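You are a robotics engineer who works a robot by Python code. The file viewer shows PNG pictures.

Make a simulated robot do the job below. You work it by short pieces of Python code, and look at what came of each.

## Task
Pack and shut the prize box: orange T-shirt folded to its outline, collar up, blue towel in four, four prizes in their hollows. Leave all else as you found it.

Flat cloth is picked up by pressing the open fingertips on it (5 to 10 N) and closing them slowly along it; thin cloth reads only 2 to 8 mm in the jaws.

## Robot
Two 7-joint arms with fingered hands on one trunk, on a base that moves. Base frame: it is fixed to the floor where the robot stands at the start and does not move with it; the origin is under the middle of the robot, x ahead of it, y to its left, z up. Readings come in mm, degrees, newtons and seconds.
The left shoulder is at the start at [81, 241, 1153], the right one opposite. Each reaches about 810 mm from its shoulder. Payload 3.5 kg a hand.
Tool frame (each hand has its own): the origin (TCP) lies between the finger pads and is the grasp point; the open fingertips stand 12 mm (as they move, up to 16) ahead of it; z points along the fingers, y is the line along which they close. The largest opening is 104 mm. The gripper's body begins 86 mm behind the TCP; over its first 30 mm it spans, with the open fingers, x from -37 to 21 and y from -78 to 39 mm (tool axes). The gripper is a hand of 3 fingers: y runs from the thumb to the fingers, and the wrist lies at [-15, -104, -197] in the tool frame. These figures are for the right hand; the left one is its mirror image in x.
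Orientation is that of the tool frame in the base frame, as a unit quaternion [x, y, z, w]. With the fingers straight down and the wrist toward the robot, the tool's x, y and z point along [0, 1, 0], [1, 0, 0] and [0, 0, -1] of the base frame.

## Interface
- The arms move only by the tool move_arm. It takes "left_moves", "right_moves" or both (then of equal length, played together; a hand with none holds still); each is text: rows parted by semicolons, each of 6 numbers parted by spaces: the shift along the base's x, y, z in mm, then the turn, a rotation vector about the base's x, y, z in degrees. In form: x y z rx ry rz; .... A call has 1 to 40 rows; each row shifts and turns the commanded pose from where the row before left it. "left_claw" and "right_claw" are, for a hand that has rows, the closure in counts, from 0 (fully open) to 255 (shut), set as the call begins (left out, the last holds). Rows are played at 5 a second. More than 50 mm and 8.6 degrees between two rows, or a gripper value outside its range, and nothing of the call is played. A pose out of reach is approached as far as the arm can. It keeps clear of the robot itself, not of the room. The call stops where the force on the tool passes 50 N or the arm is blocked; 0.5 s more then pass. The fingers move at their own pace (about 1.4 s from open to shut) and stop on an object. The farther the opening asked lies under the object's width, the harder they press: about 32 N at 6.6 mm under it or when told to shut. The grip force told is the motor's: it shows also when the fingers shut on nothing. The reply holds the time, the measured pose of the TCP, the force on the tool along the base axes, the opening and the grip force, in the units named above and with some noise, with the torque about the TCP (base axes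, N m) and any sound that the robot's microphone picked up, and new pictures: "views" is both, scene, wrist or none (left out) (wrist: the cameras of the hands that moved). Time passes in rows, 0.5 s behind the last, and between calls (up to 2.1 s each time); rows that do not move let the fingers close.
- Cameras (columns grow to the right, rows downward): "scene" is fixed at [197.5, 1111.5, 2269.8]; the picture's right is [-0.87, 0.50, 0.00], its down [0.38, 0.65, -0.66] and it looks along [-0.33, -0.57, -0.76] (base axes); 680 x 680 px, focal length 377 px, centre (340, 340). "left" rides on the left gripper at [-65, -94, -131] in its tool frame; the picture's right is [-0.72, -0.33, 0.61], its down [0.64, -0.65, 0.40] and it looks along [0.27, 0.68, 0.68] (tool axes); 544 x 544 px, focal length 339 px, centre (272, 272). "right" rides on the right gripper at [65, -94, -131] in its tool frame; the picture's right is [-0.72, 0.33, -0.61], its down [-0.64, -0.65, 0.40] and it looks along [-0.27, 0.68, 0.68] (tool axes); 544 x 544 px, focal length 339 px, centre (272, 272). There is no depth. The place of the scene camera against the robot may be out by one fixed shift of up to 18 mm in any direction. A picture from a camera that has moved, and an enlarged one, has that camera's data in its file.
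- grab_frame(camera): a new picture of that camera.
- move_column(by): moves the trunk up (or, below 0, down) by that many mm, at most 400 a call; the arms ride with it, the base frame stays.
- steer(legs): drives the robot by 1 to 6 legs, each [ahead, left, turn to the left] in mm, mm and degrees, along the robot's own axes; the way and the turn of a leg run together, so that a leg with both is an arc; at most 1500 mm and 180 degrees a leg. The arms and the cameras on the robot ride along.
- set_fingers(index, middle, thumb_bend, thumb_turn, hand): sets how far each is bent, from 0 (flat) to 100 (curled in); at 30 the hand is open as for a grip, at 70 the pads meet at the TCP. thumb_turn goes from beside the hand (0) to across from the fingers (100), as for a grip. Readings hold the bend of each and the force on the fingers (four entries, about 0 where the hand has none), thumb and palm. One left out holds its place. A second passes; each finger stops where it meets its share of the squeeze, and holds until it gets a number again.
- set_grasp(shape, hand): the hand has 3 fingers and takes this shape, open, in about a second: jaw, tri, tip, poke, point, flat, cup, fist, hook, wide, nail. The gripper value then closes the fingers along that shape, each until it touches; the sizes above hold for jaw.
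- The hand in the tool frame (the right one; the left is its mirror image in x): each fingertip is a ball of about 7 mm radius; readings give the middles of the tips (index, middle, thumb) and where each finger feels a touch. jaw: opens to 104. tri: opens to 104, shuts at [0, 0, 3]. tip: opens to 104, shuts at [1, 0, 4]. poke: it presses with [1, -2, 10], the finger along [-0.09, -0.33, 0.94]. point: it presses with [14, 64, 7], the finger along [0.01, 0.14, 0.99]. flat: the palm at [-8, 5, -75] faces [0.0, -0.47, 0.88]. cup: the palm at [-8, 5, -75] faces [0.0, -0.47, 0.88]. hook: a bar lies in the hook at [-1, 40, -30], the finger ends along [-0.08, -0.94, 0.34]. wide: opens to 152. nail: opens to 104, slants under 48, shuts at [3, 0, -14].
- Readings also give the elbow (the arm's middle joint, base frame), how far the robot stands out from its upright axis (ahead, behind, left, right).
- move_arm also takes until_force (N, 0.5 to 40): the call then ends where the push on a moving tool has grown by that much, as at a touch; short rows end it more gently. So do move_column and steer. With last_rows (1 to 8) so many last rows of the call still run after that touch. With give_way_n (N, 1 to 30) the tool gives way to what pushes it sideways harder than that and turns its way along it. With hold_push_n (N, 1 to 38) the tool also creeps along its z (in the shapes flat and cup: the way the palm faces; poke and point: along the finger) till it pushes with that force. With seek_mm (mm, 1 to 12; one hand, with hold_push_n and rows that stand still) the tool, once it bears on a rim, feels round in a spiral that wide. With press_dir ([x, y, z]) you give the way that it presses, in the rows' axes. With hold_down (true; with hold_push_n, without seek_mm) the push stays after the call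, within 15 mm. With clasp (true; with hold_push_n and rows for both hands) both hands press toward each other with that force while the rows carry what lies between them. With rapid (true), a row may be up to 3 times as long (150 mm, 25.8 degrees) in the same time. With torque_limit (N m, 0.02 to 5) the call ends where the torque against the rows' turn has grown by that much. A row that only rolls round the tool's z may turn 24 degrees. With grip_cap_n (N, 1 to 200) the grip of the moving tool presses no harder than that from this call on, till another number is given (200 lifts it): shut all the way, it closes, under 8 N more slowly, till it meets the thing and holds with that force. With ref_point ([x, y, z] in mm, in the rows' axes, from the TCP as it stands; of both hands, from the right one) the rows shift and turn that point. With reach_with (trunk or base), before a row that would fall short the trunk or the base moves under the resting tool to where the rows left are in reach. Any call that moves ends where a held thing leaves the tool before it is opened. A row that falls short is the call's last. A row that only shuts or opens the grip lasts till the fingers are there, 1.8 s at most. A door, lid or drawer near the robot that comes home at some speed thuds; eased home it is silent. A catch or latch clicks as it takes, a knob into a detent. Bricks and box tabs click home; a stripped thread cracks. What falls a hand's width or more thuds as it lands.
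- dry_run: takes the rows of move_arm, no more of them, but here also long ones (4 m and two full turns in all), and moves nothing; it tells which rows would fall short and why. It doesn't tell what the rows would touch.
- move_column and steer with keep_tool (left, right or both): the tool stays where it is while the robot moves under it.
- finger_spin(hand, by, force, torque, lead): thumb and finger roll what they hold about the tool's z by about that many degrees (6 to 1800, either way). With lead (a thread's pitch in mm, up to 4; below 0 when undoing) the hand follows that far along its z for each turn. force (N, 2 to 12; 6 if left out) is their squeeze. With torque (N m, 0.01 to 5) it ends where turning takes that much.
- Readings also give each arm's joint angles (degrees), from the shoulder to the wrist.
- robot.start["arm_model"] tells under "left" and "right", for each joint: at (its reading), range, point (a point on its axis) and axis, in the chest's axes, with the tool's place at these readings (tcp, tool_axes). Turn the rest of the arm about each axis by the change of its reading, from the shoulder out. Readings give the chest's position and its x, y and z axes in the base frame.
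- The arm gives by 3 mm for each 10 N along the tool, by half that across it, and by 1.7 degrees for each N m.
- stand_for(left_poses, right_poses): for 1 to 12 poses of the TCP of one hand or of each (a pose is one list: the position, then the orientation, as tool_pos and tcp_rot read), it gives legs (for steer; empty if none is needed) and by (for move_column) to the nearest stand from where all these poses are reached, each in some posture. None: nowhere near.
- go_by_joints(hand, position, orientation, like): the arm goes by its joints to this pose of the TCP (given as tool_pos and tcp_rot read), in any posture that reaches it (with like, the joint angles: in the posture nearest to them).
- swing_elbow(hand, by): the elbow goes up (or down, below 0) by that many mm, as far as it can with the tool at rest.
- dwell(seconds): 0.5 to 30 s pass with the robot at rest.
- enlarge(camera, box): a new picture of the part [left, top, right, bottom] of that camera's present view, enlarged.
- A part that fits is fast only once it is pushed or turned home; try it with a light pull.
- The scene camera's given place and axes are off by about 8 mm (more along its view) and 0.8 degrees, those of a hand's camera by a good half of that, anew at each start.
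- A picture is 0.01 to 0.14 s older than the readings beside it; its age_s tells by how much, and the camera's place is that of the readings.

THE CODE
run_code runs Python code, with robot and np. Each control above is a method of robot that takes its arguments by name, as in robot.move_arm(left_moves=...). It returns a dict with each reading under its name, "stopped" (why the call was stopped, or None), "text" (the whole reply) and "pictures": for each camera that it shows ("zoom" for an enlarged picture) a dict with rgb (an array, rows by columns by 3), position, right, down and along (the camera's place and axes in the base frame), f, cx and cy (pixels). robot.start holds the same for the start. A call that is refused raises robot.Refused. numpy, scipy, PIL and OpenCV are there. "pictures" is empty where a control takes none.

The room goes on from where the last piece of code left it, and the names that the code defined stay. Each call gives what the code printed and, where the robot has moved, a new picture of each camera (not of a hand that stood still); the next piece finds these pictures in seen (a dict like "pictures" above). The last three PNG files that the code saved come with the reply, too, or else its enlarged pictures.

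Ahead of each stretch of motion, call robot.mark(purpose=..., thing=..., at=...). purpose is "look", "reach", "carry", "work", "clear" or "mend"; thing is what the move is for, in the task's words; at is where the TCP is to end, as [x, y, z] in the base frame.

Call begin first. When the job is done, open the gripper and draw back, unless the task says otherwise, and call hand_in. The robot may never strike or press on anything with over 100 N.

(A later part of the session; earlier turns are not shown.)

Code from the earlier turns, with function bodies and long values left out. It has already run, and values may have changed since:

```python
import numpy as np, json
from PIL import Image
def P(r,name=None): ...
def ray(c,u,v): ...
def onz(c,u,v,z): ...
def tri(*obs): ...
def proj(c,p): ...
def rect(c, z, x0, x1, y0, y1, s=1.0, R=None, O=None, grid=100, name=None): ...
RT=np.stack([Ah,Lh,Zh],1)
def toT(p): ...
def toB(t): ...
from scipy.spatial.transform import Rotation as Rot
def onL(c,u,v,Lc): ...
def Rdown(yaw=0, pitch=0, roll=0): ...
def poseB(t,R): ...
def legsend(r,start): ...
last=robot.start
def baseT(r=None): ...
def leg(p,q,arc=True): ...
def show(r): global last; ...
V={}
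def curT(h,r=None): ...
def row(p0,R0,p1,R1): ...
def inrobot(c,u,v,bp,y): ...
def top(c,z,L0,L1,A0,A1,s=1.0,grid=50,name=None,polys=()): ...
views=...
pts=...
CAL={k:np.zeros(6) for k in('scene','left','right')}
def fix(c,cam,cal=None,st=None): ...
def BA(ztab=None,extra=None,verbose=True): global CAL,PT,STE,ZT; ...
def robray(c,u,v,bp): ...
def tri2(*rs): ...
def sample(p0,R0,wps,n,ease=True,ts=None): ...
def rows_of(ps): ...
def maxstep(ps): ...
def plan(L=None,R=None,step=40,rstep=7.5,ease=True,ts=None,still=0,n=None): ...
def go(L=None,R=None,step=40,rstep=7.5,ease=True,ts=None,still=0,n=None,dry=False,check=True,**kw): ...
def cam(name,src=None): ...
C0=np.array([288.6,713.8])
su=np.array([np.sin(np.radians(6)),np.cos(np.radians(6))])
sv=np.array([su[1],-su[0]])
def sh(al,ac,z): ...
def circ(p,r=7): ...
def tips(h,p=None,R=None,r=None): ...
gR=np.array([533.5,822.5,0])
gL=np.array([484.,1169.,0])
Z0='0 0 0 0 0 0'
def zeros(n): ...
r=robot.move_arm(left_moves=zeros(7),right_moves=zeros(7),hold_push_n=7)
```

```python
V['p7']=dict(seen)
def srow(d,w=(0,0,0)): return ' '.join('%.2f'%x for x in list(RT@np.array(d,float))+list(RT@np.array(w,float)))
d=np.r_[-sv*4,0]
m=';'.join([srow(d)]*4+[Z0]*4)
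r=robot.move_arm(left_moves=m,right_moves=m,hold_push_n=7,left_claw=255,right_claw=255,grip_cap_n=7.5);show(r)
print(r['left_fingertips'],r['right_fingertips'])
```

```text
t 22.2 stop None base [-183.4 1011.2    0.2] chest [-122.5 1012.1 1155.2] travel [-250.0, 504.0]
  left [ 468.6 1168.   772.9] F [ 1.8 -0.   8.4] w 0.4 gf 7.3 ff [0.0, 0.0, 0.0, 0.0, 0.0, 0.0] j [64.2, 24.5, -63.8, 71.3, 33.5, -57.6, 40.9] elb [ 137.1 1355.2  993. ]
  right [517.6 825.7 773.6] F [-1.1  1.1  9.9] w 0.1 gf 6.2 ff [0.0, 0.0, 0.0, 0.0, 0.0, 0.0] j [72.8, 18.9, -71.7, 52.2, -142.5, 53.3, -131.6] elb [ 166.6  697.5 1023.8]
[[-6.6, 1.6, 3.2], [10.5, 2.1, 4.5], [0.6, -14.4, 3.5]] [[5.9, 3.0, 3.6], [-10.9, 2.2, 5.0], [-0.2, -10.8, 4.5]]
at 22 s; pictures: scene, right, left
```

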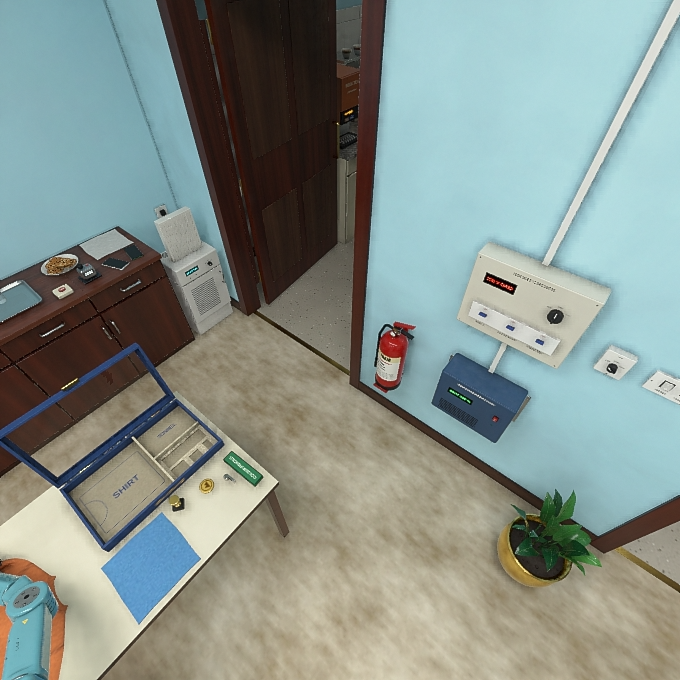

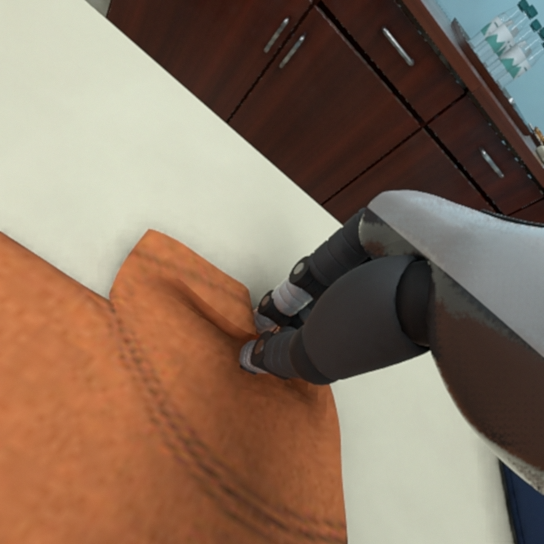

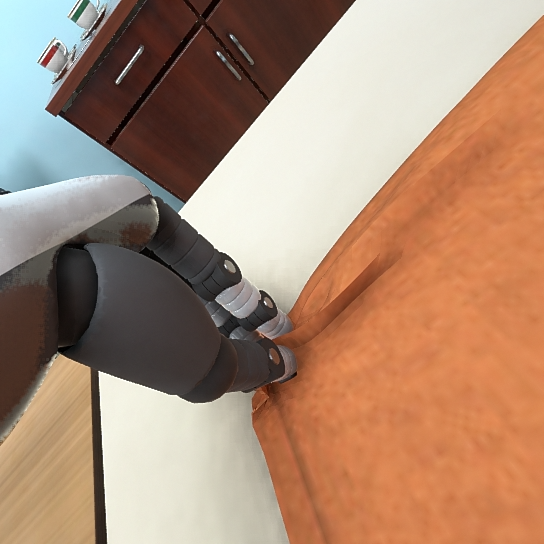

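```python
robot.enlarge(camera='right',box=[170,250,370,450]);robot.enlarge(camera='left',box=[190,250,390,450])
```

```text
at 23 s; pictures: 047_zoom.png, 048_zoom.png
```

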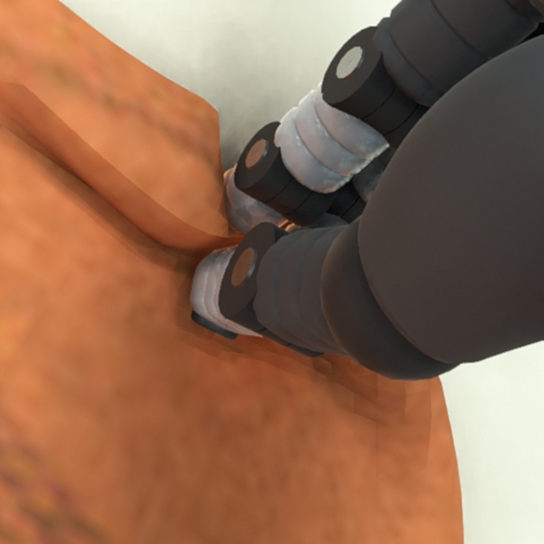

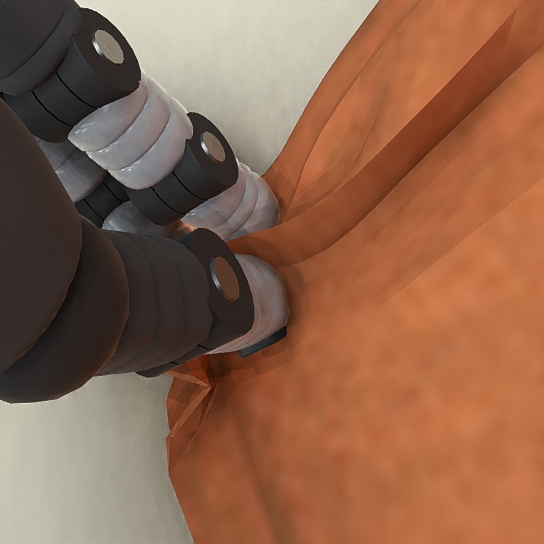

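```python
def tosh(p): d=np.array(p[:2])-C0;return np.array([d@su,d@sv])
def Rs(pitch,yaw=-6):
    # yaw first, then pitch about the hand's own x (across the closing direction)
    R0=np.array([[0,1,0],[1,0,0],[0,0,-1.]]).T
    return Rot.from_euler('z',yaw,degrees=True).as_matrix()@Rot.from_euler('y',-pitch,degrees=True).as_matrix()@R0
aR=tosh(curT('right')[0]);aL=tosh(curT('left')[0]);print(aR,aL)
robot.mark(purpose='work',thing='orange T-shirt: fold the far side in',at=list(toB(sh(aR[0],-10,790))))
R_=[(sh(aR[0],205,805),Rs(2)),(sh(aR[0]-1,165,850),Rs(7)),(sh(aR[0]-2,105,872),Rs(14))]
L_=[(sh(aL[0],127,786),Rs(2)),(sh(aL[0]+1,116,800),Rs(7)),(sh(aL[0]+2,98,808),Rs(14))]
r=go(L=L_,R=R_,step=16,grip_cap_n=16,left_claw=255,right_claw=255,ts=np.array([0,.22,.6,1]))
```

```text
[135.3 216. ] [470.6 131.6]
t 25.7 stop None base [-183.4 1011.2    0.3] chest [-120.  1011.8 1154.3] travel [-250.0, 504.0]
  left [ 436.8 1174.5  802.8] F [ 0.5 -0.3 -0.2] w 0.4 gf 16.6 ff [0.0, 0.1, 0.0, 0.0, 0.0, 0.0] j [55.2, 34.7, -61.5, 95.2, 15.1, -58.5, 55.7] elb [  93.5 1406.5  975. ]
  right [406.  833.5 867.2] F [0.5 0.4 0.2] w 0.1 gf 15.8 ff [0.0, 0.0, 0.0, 0.0, 0.0, 0.1] j [68.2, 41.3, -73.3, 110.0, -162.6, 77.3, -105.0] elb [ 111.9  593.8 1028.7]
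at 26 s; pictures: scene, right, left
```

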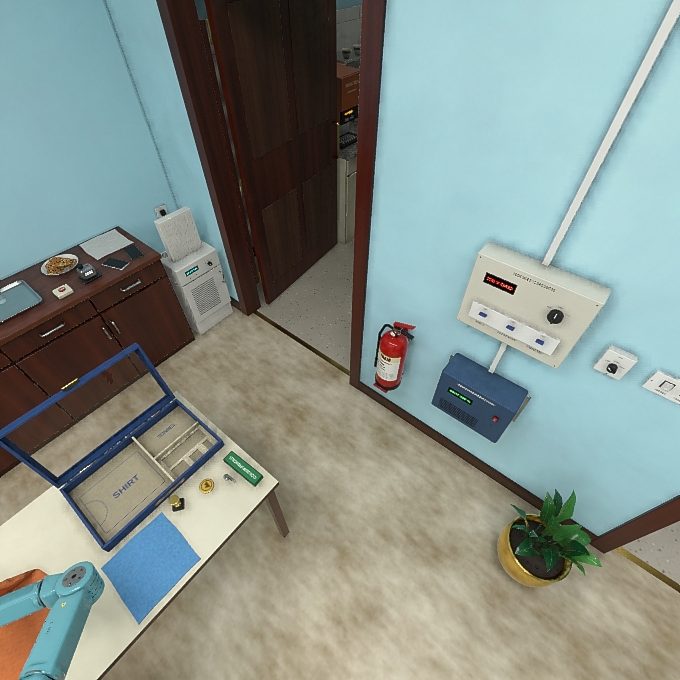

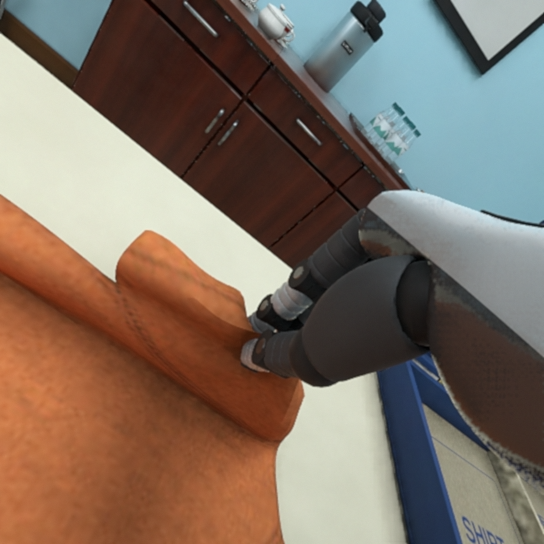

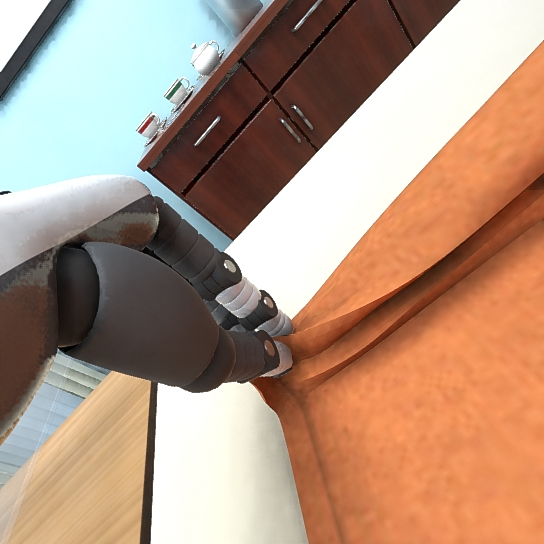

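```python
R_=[(sh(aR[0]-2,50,858),Rs(20)),(sh(aR[0]-2,5,822),Rs(27)),(sh(aR[0]-2,-12,792),Rs(30))]
L_=[(sh(aL[0]+2,84,806),Rs(20)),(sh(aL[0]+2,72,797),Rs(27)),(sh(aL[0]+2,66,790),Rs(30))]
r=go(L=L_,R=R_,step=16,ts=np.array([0,.38,.76,1]))
```

```text
DRY right hand would fall short: row 7, 8, 9, 10, 11, 13 (row 7: joint 3, 5 at its end (1 is at the shoulder); short by 8.0 mm and 1.0 degrees; another posture of the arm reaches the last pose; with reach_with the robot looks for a place from which the rows are in reach)
Traceback (most recent call last):
  File "code23", line 4, in <module>
    r=go(L=L_,R=R_,step=16,ts=np.array([0,.38,.76,1]))
  File "code16", line 31, in go
    if not dry: raise RuntimeError('not in reach')
                ^^^^^^^^^^^^^^^^^^^^^^^^^^^^^^^^^^
RuntimeError: not in reach
at 26 s; pictures: scene
```

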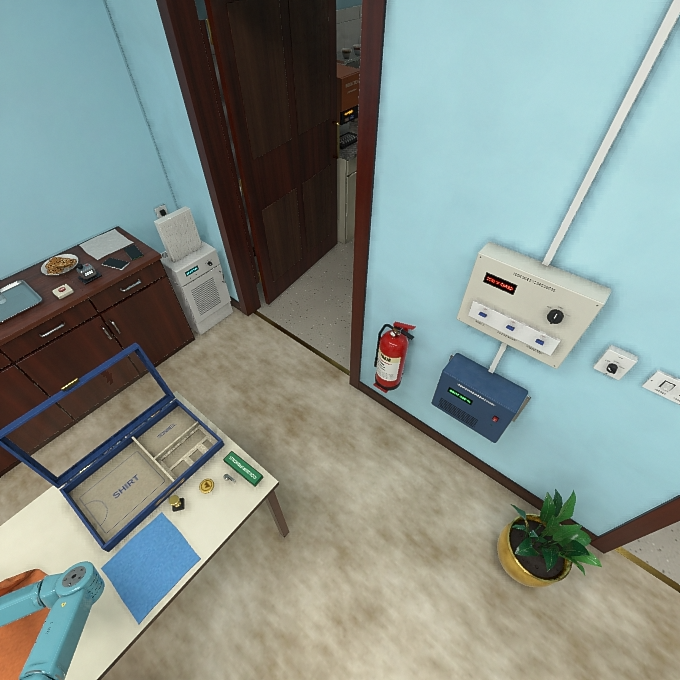

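```python
for pf in (20,14,8,0):
    R_=[(sh(aR[0]-2,50,858),Rs(14+(pf-14)*.5)),(sh(aR[0]-2,5,822),Rs(pf)),(sh(aR[0]-2,-12,790),Rs(pf))]
    print(pf);go(L=L_,R=R_,step=16,ts=np.array([0,.38,.76,1]),dry=True)
for yaw in (10,-20):
    pf=25
    R_=[(sh(aR[0]-2,50,858),Rs(14+(pf-14)*.5,(yaw-6)/2)),(sh(aR[0]-2,5,822),Rs(pf,yaw)),(sh(aR[0]-2,-12,790),Rs(pf,yaw))]
    print(yaw);go(L=L_,R=R_,step=16,ts=np.array([0,.38,.76,1]),dry=True)
```

```text
20
DRY right hand would fall short: row 9, 11 (row 9: joint 3, 5 at its end (1 is at the shoulder); short by 8.0 mm and 1.0 degrees; another posture of the arm reaches the last pose; with reach_with the robot looks for a place from which the rows are in reach)
14
DRY every row is in reach
8
DRY every row is in reach
0
DRY every row is in reach
10
DRY right hand would fall short: row 5, 6, 7, 8, 9, 10, 12 (row 5: joint 3, 5 at its end (1 is at the shoulder); short by 8.0 mm and 2.0 degrees; another posture of the arm reaches the last pose; with reach_with the robot looks for a place from which the rows are in reach)
-20
DRY every row is in reach
at 26 s; pictures: scene
```

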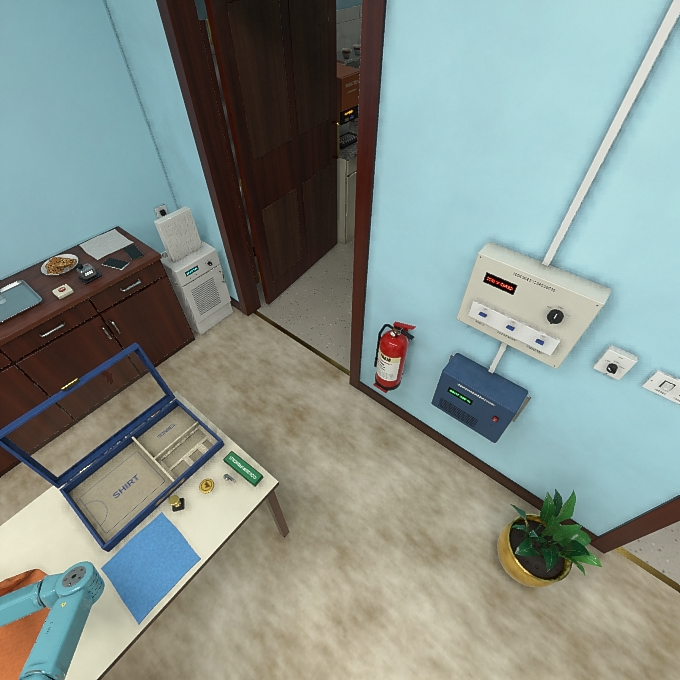

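```python
pf=14
R_=[(sh(aR[0]-2,50,858),Rs(pf)),(sh(aR[0]-2,5,822),Rs(pf)),(sh(aR[0]-2,-12,792),Rs(pf))]
r=go(L=L_,R=R_,step=16,ts=np.array([0,.38,.76,1]))
robot.enlarge(camera='right',box=[0,150,394,544]);robot.enlarge(camera='left',box=[150,100,544,494])
```

```text
t 29.1 stop None base [-183.4 1011.2    0.3] chest [-119.9 1011.9 1153.9] travel [-250.0, 504.0]
  left [ 401.4 1177.2  790.7] F [-1.2 -1.3 -0.1] w 0.4 gf 16.6 ff [0.0, 0.1, 0.0, 0.0, 0.0, 0.1] j [39.0, 38.7, -58.6, 104.6, -17.3, -50.4, 72.6] elb [  35.1 1424.7  940.8]
  right [290.  848.2 790.9] F [-0.9 -0.1  0.2] w 0.1 gf 16.3 ff [0.1, 0.0, 0.0, 0.0, 0.0, 0.1] j [109.0, 21.4, -146.7, 125.1, -163.3, 78.2, -37.8] elb [ 185.4  677.3 1171.8]
at 29 s; pictures: scene, right, left, 063_zoom.png, 064_zoom.png
```

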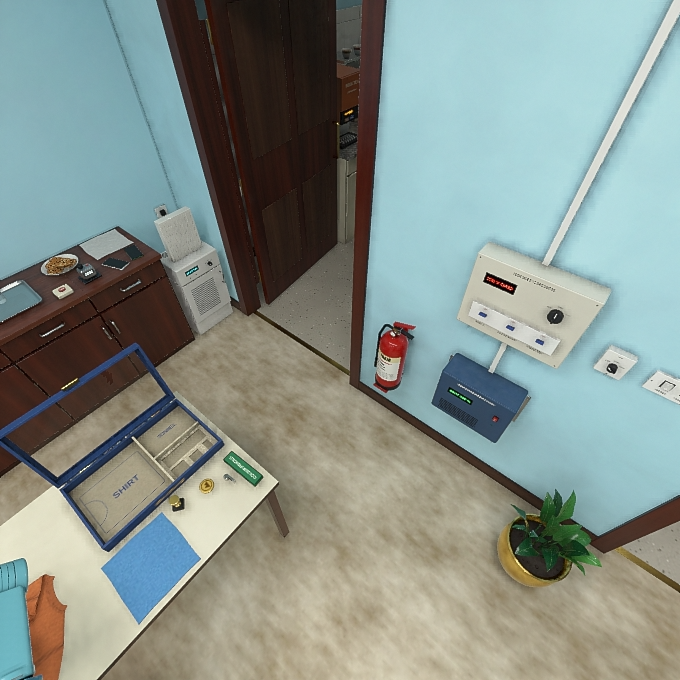

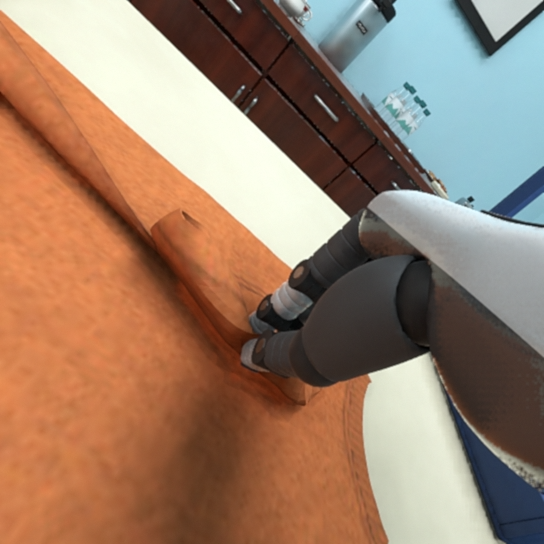

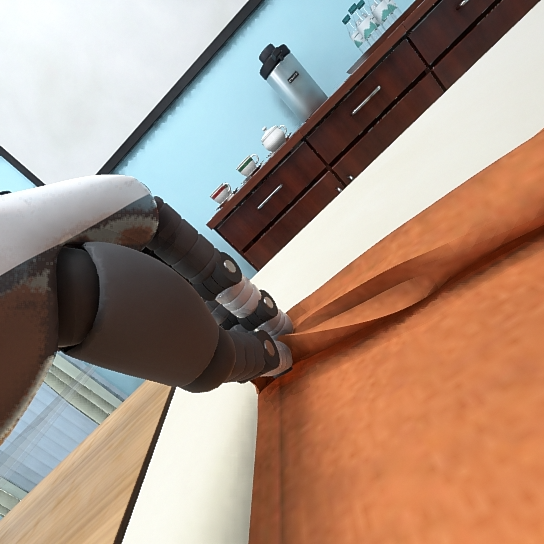

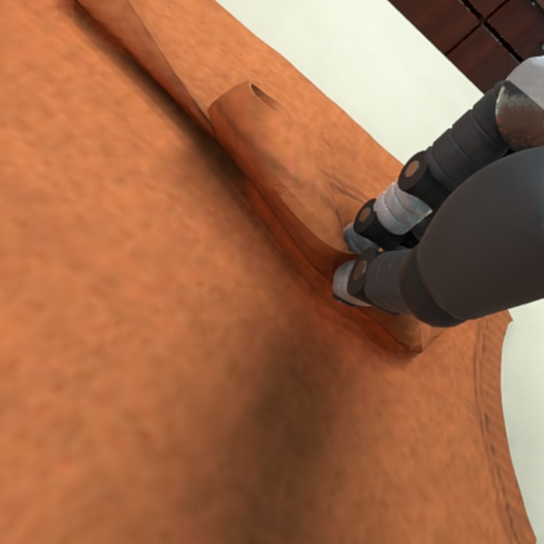

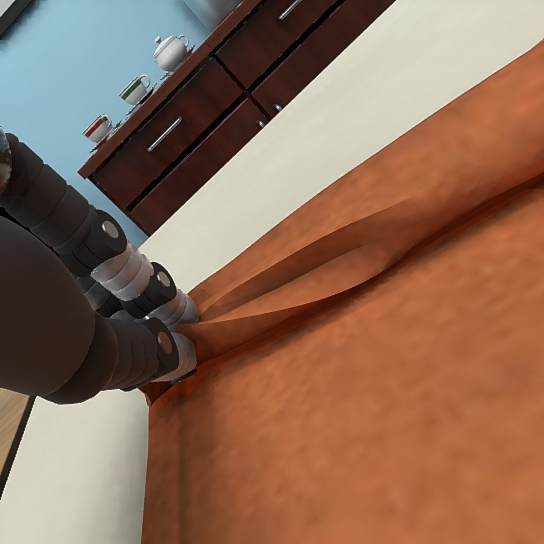

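```python
robot.mark(purpose='clear',thing='orange T-shirt',at=list(toB(sh(aR[0],-20,795))))
pR,RR=curT('right');pL,RL=curT('left')
r=go(L=[(pL+np.r_[-sv*12,4],RL)],R=[(pR+np.r_[-sv*12,1],Rs(8))],n=3,still=1,left_claw=175,right_claw=175)
robot.enlarge(camera='right',box=[0,150,394,544]);robot.enlarge(camera='left',box=[150,100,544,494])
```

```text
t 30.4 stop None base [-183.4 1011.2    0.2] chest [-120.7 1012.  1156.4] travel [-250.0, 504.0]
  left [ 390.4 1178.5  794. ] F [0.5 1.1 0.2] w 33.9 gf 0.0 ff [0.0, 0.0, 0.1, 0.1, 0.0, 0.0] j [37.5, 39.9, -58.6, 107.2, -18.0, -51.6, 73.0] elb [  22.2 1426.1  941.1]
  right [278.9 849.1 793.4] F [-0.7  0.5 -0.6] w 33.8 gf 0.1 ff [0.0, 0.0, 0.1, 0.1, 0.1, 0.0] j [107.9, 27.3, -142.2, 126.2, -160.8, 73.8, -44.9] elb [ 176.9  649.3 1169.8]
at 30 s; pictures: scene, right, left, 068_zoom.png, 069_zoom.png
```

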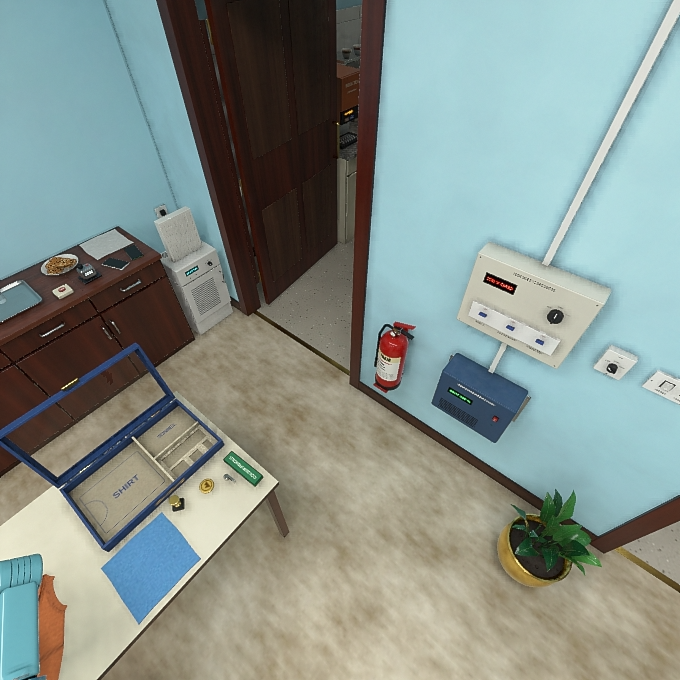

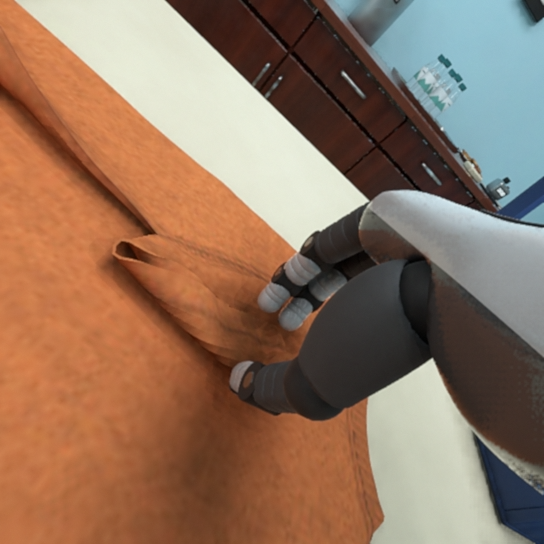

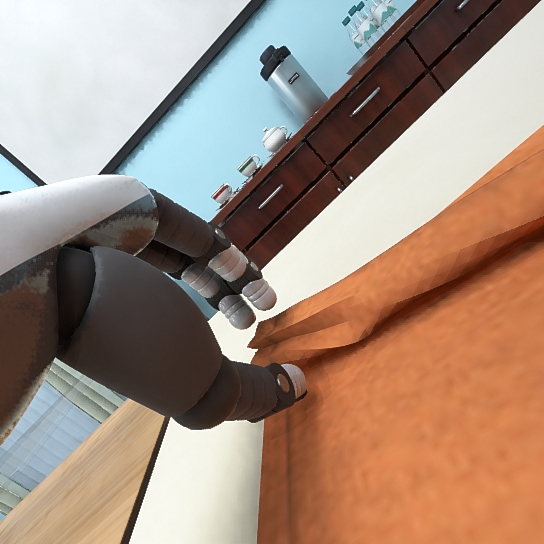

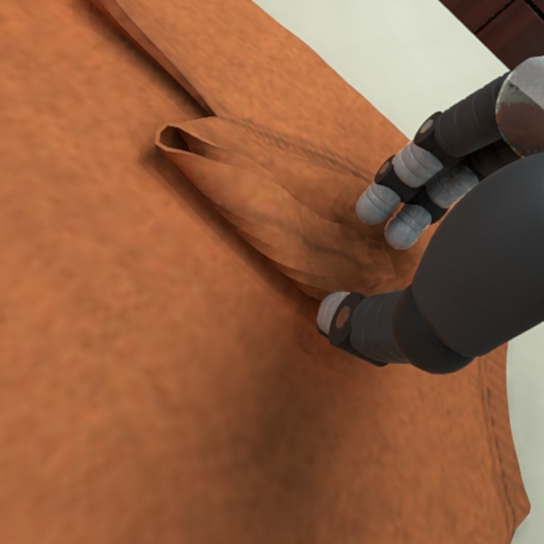

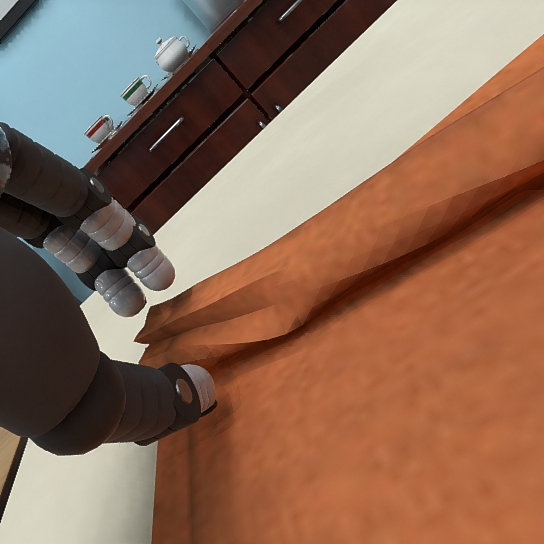

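```python
V['p8']=dict(seen)
views.update(p7l=(V['p7']['left'],'left','7'),p7r=(V['p7']['right'],'right','7'))
pts['slvFlow'].update(p7r=(107,249));pts['pitF'].update(p7r=(82,333))
BA(ztab=761,verbose=False);print(ZT,CAL)
print({k:toT(PT[k]) for k in('colF','colN','slvFlow','pitF','slvFtip','hemF')})
def shline(ac,a0=0,a1=500):return [sh(a0,ac,0),sh(a1,ac,0)]
top(cam('right'),770,720,1120,170,470,2.2,name='a.png',polys=[circ(t) for t in tips('right')]+[shline(98),shline(0)])
top(cam('left'),770,900,1300,250,550,2.2,name='b.png',polys=[circ(t) for t in tips('left')]+[shline(98),shline(0)])
print(tips('right'),tips('left'))
```

```text
761.1887968860309 {'scene': array([-1.9, 10.3, -4.2,  0.2,  0.1, -0.6]), 'left': array([ 6.3,  0.4,  6.9,  0. , -0.2,  0.3]), 'right': array([-1.6, -1.7, -6.4,  0.1, -0.1, -0. ])}
{'colF': array([345.9, 707.2, 762.3]), 'colN': array([231.6, 719.7, 762.6]), 'slvFlow': array([531.5, 911.5, 763.9]), 'pitF': array([493.8, 899.1, 763.2]), 'slvFtip': array([583.1, 803.9, 763.6]), 'hemF': array([ 523.6, 1190.5,  763.8])}
[array([303.9, 853.1, 792.5]), array([300.9, 835.4, 792.8]), array([255.9, 850.7, 787. ])] [array([ 412.1, 1170.3,  802.7]), array([ 413.7, 1186.3,  802.4]), array([ 370.2, 1180.4,  778.8])]
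at 30 s; pictures: a.png, b.png
```

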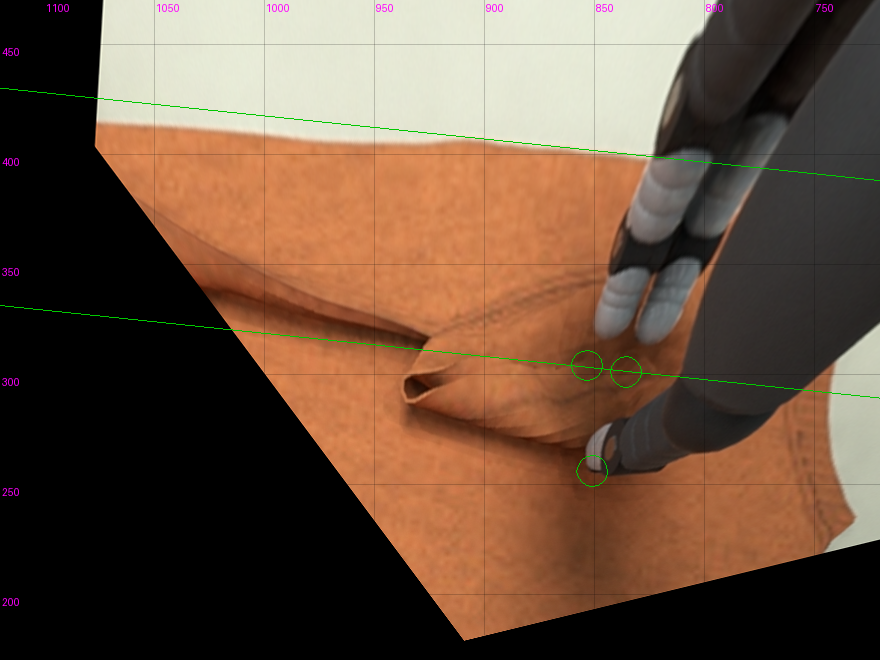

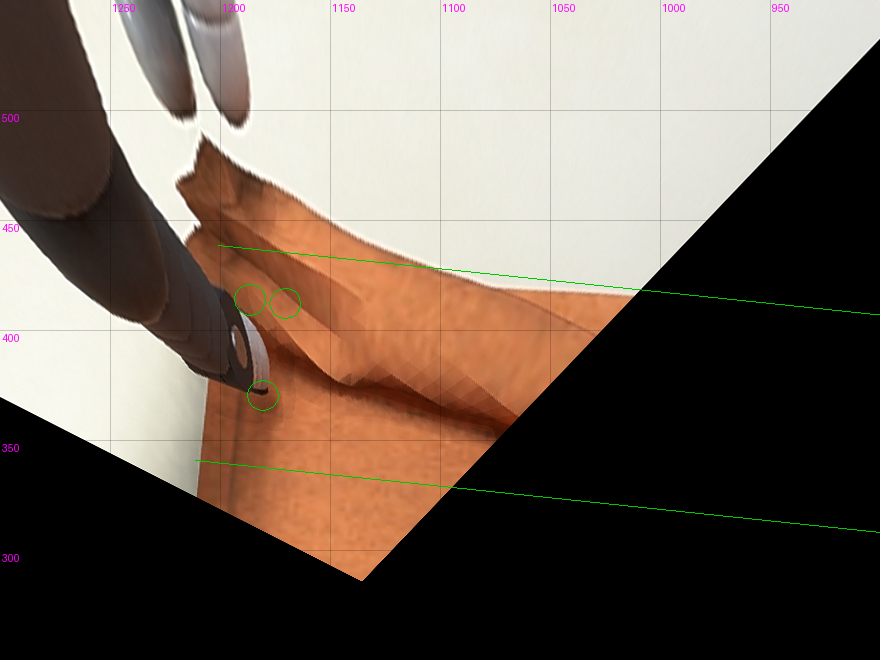

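```python
robot.mark(purpose='work',thing='orange T-shirt: smooth the turned-back edges flat',at=list(toB((215,848,778))))
r=go(L=[((415,1178,812),Rs(15)),((452,1176,806),Rs(0))],R=[((281,842,796),Rs(4)),((282,838,792),Rs(0))],step=20)
V['p9']=dict(seen)
robot.enlarge(camera='left',box=[190,230,504,544])
top(cam('left'),772,1000,1300,300,550,2.5,name='b.png',polys=[circ(t) for t in tips('left')]+[shline(98),shline(0)])
go(R=[((282,838,777.5),Rs(0)),((205,846,777.5),Rs(0))],dry=True)
```

```text
t 31.9 stop None base [-183.4 1011.2    0.3] chest [-120.9 1011.7 1156.4] travel [-250.0, 504.0]
  left [ 450.7 1174.3  806.7] F [-0.4  0.6  0.2] w 33.9 gf 0.1 ff [0.0, 0.0, 0.1, 0.1, 0.1, 0.0] j [64.3, 28.9, -61.9, 81.6, 34.5, -64.9, 42.8] elb [ 131.  1374.8 1001.6]
  right [282.  838.3 792.3] F [-0.3 -0.5  0.1] w 33.8 gf 0.2 ff [0.0, 0.1, 0.1, 0.0, 0.1, 0.0] j [106.5, 35.5, -134.6, 123.4, -151.1, 66.2, -60.2] elb [ 162.2  614.8 1159.6]
DRY every row is in reach
at 32 s; pictures: scene, right, left, b.png
```

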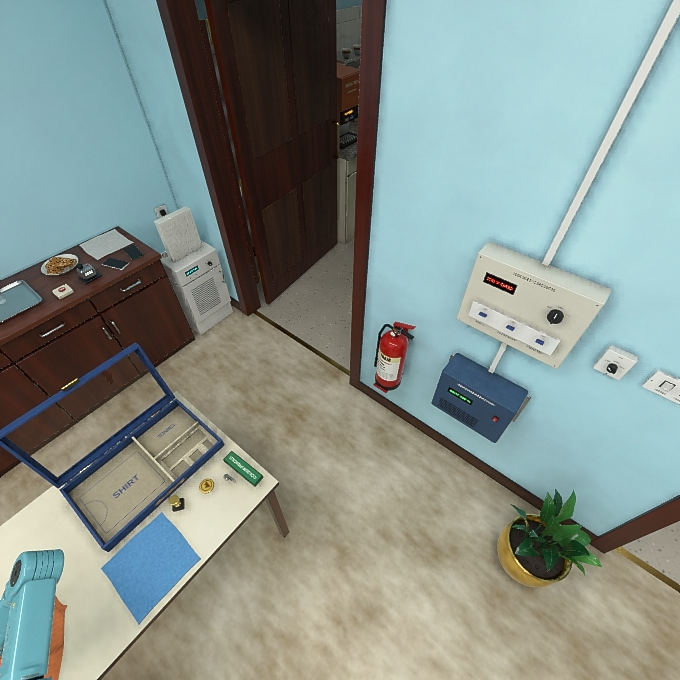

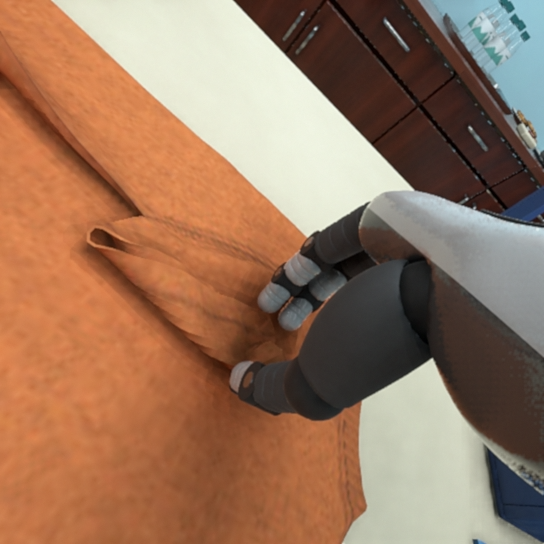

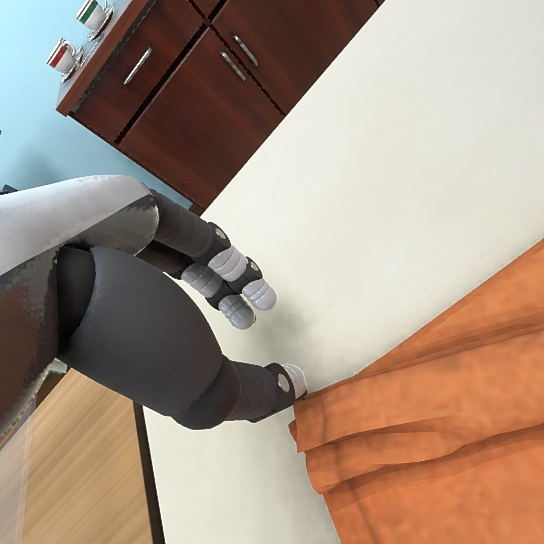

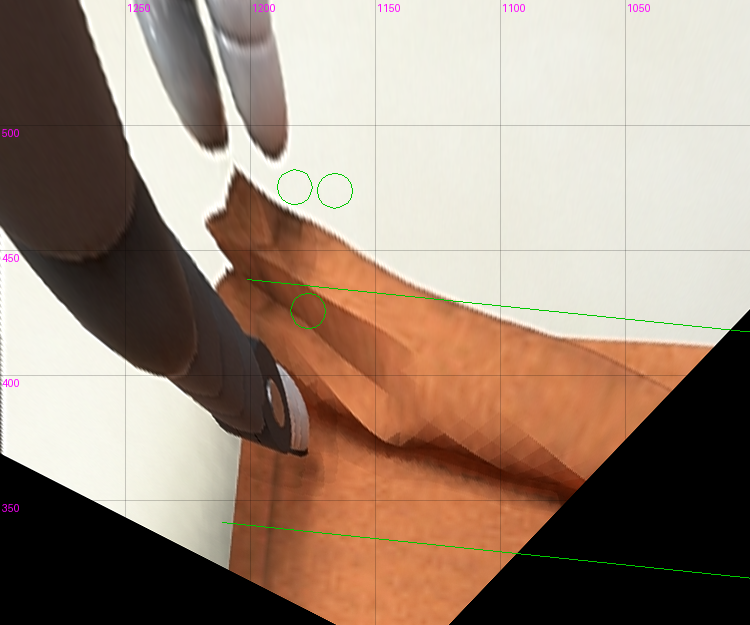

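```python
V['p9']=dict(seen)
def snap(name): return fix(P(robot.grab_frame(camera=name)),name)
def zoom(name,box): return fix(P(robot.enlarge(camera=name,box=box)),name)
zl=zoom('left',[250,320,474,544])
top(cam('left'),772,1000,1300,300,550,2.5,name='b.png',polys=[circ(t) for t in tips('left')]+[shline(98),shline(0)])
a=cam('left',V['p8']);b=cam('left')
x,e=tri((a,247,347),(b,297,452));print(toT(x),e)
```

```text
[ 408.  1195.8  791.8] [0. 0.]
at 32 s; pictures: b.png
```

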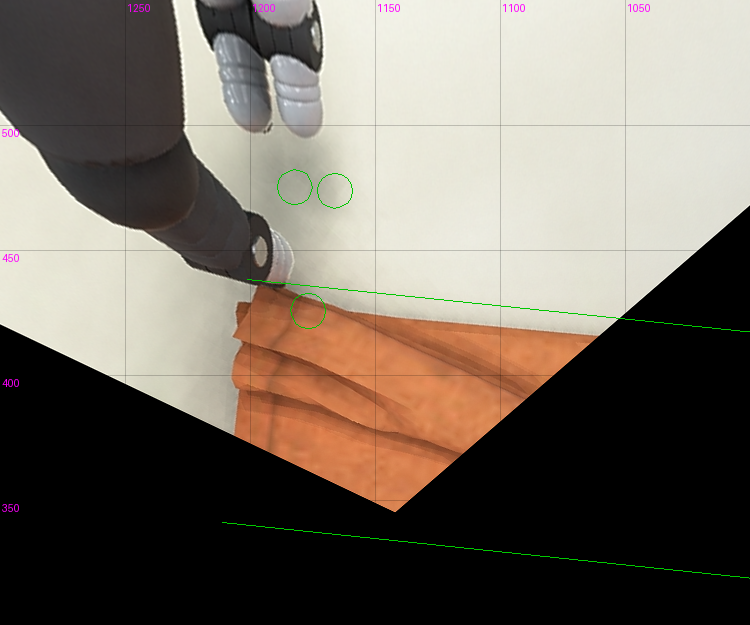

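```python
L_=[((466,1178,800),None),((462,1179,789),None),((415,1184,787),None),((385,1187,783),None)]
R_=[((283,836,785),None),((281,836,778),None),((240,840,777.5),None),((208,844,777.5),None)]
r=go(L=L_,R=R_,step=11,ts=np.array([0,.13,.27,.7,1]))
```

```text
t 35.3 stop None base [-183.4 1011.2    0.2] chest [-121.1 1011.6 1156.6] travel [-250.0, 504.0]
  left [ 385.8 1189.3  784. ] F [-0.  -0.6 -0.2] w 33.9 gf 0.2 ff [0.0, 0.0, 0.1, 0.0, 0.0, 0.1] j [56.3, 37.7, -62.8, 98.1, 29.1, -66.6, 51.1] elb [  90.  1417.4  986. ]
  right [206.7 843.1 776.5] F [ 0.4 -0.1  1.3] w 33.7 gf 0.2 ff [0.0, 0.0, 0.0, 0.0, 0.1, 0.0] j [94.6, 39.3, -130.2, 134.5, -161.2, 81.2, -57.6] elb [ 144.8  596.5 1110.4]
at 35 s; pictures: scene, right, left
```

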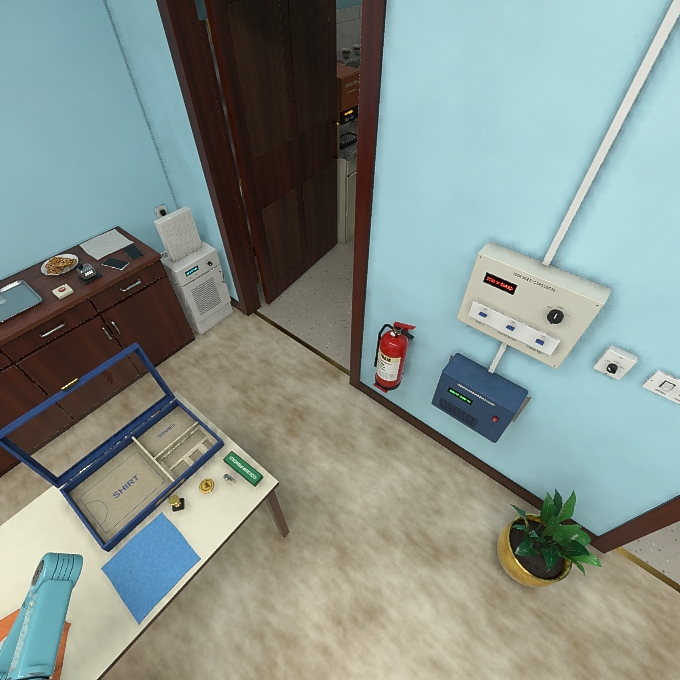

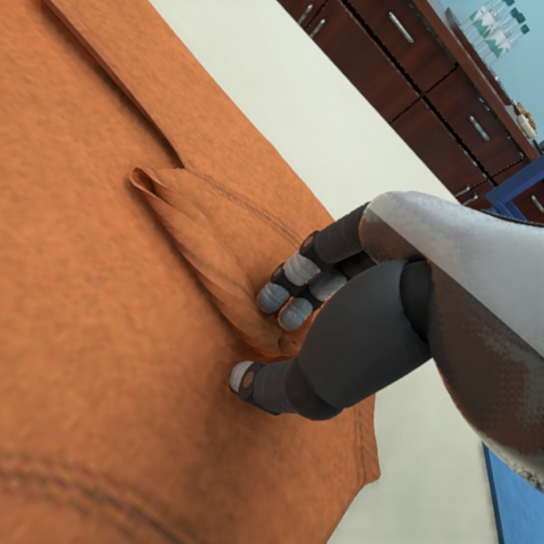

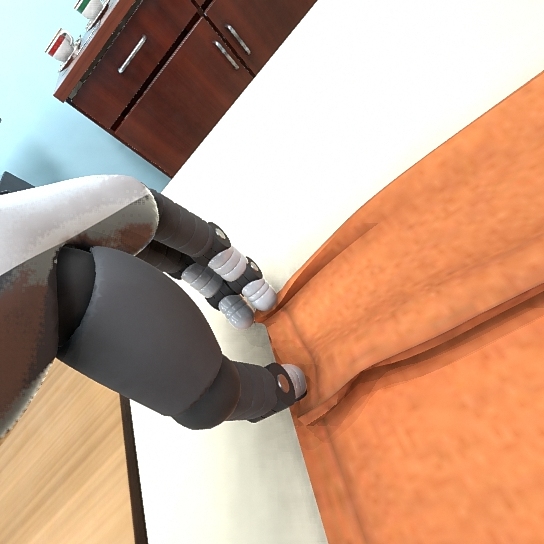

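```python
V['p10']=dict(seen)
top(cam('right'),766,680,1120,100,470,2,name='a.png',polys=[circ(t) for t in tips('right')]+[shline(98),shline(0)])
top(cam('left'),770,900,1300,250,550,2.2,name='b.png',polys=[circ(t) for t in tips('left')]+[shline(98),shline(0)])
zl=zoom('left',[200,200,460,460]);Image.fromarray(zl['rgb']).save('c.png')
```

```text
at 35 s; pictures: a.png, b.png, c.png
```

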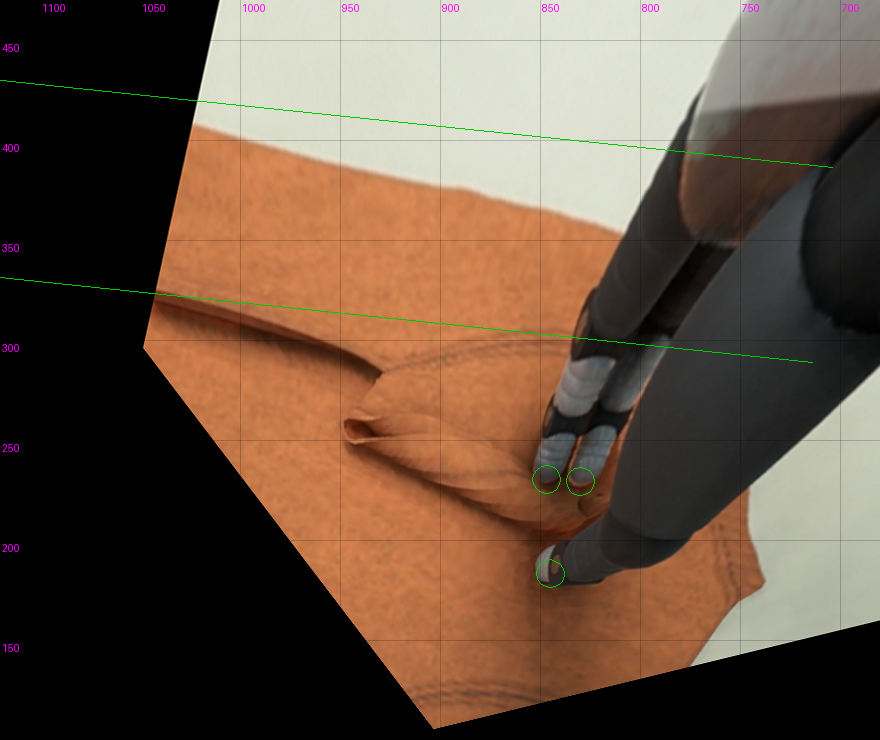

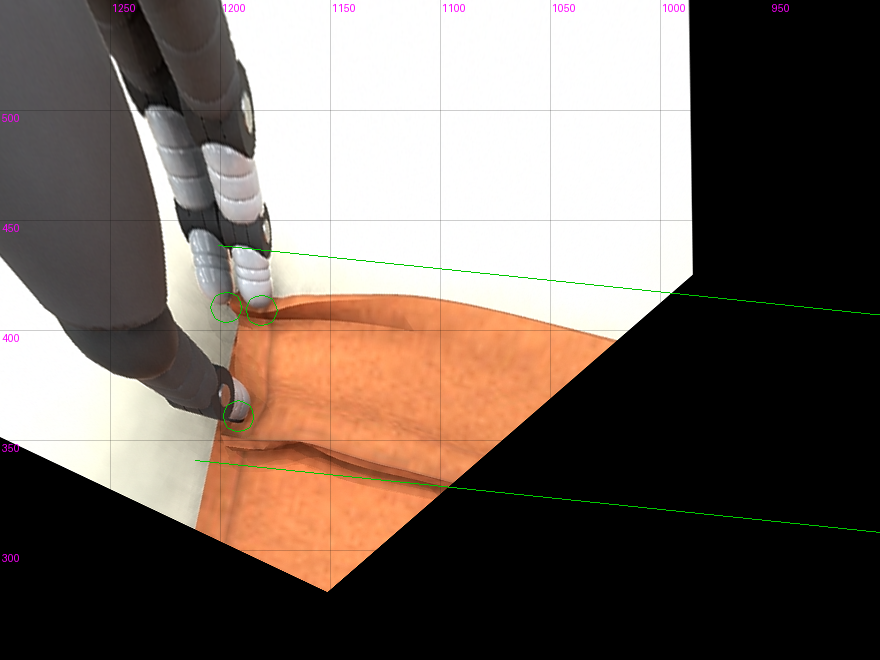

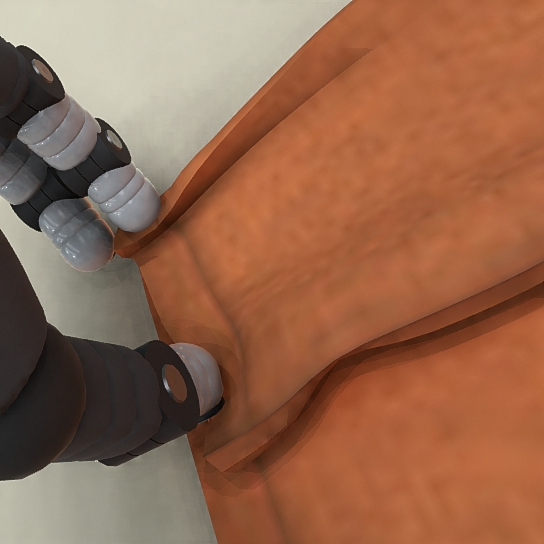

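```python
robot.mark(purpose='mend',thing='orange T-shirt: slide it back and spread the sleeve end',at=list(toB((245,850,776))))
pL,RL=curT('left');pR,RR=curT('right')
r=go(L=[(pL+[1,0,25],None),(pL+[0,15,90],None)],R=[(pR+[0,0,20],None),((232,852,812),None)],step=25,right_claw=175)
zr=zoom('right',[110,170,370,430]);Image.fromarray(zr['rgb']).save('c.png')
V['p11']=dict(left=snap('left'),right=snap('right'))
top(V['p11']['right'],768,740,1000,140,360,3.2,name='a.png',polys=[circ(t) for t in tips('right')])
top(V['p11']['left'],768,900,1300,200,500,2.2,name='b.png',polys=[shline(98),shline(0)])
```

```text
t 36.8 stop None base [-183.4 1011.2    0.2] chest [-121.8 1012.5 1156.8] travel [-250.0, 504.0]
  left [ 385.9 1203.8  872.1] F [-0.3 -1.  -0.8] w 33.9 gf 0.0 ff [0.0, 0.0, 0.0, 0.0, 0.1, 0.1] j [64.0, 42.1, -58.6, 106.0, 38.9, -76.6, 48.8] elb [ 100.7 1437.3 1023.8]
  right [234.  851.7 811.5] F [ 0.3 -0.2 -0.8] w 34.1 gf 0.1 ff [0.0, 0.1, 0.0, 0.1, 0.1, 0.0] j [100.2, 39.2, -125.9, 133.9, -152.4, 79.4, -62.0] elb [ 150.4  600.7 1135.6]
at 37 s; pictures: scene, right, left, c.png, a.png, b.png
```

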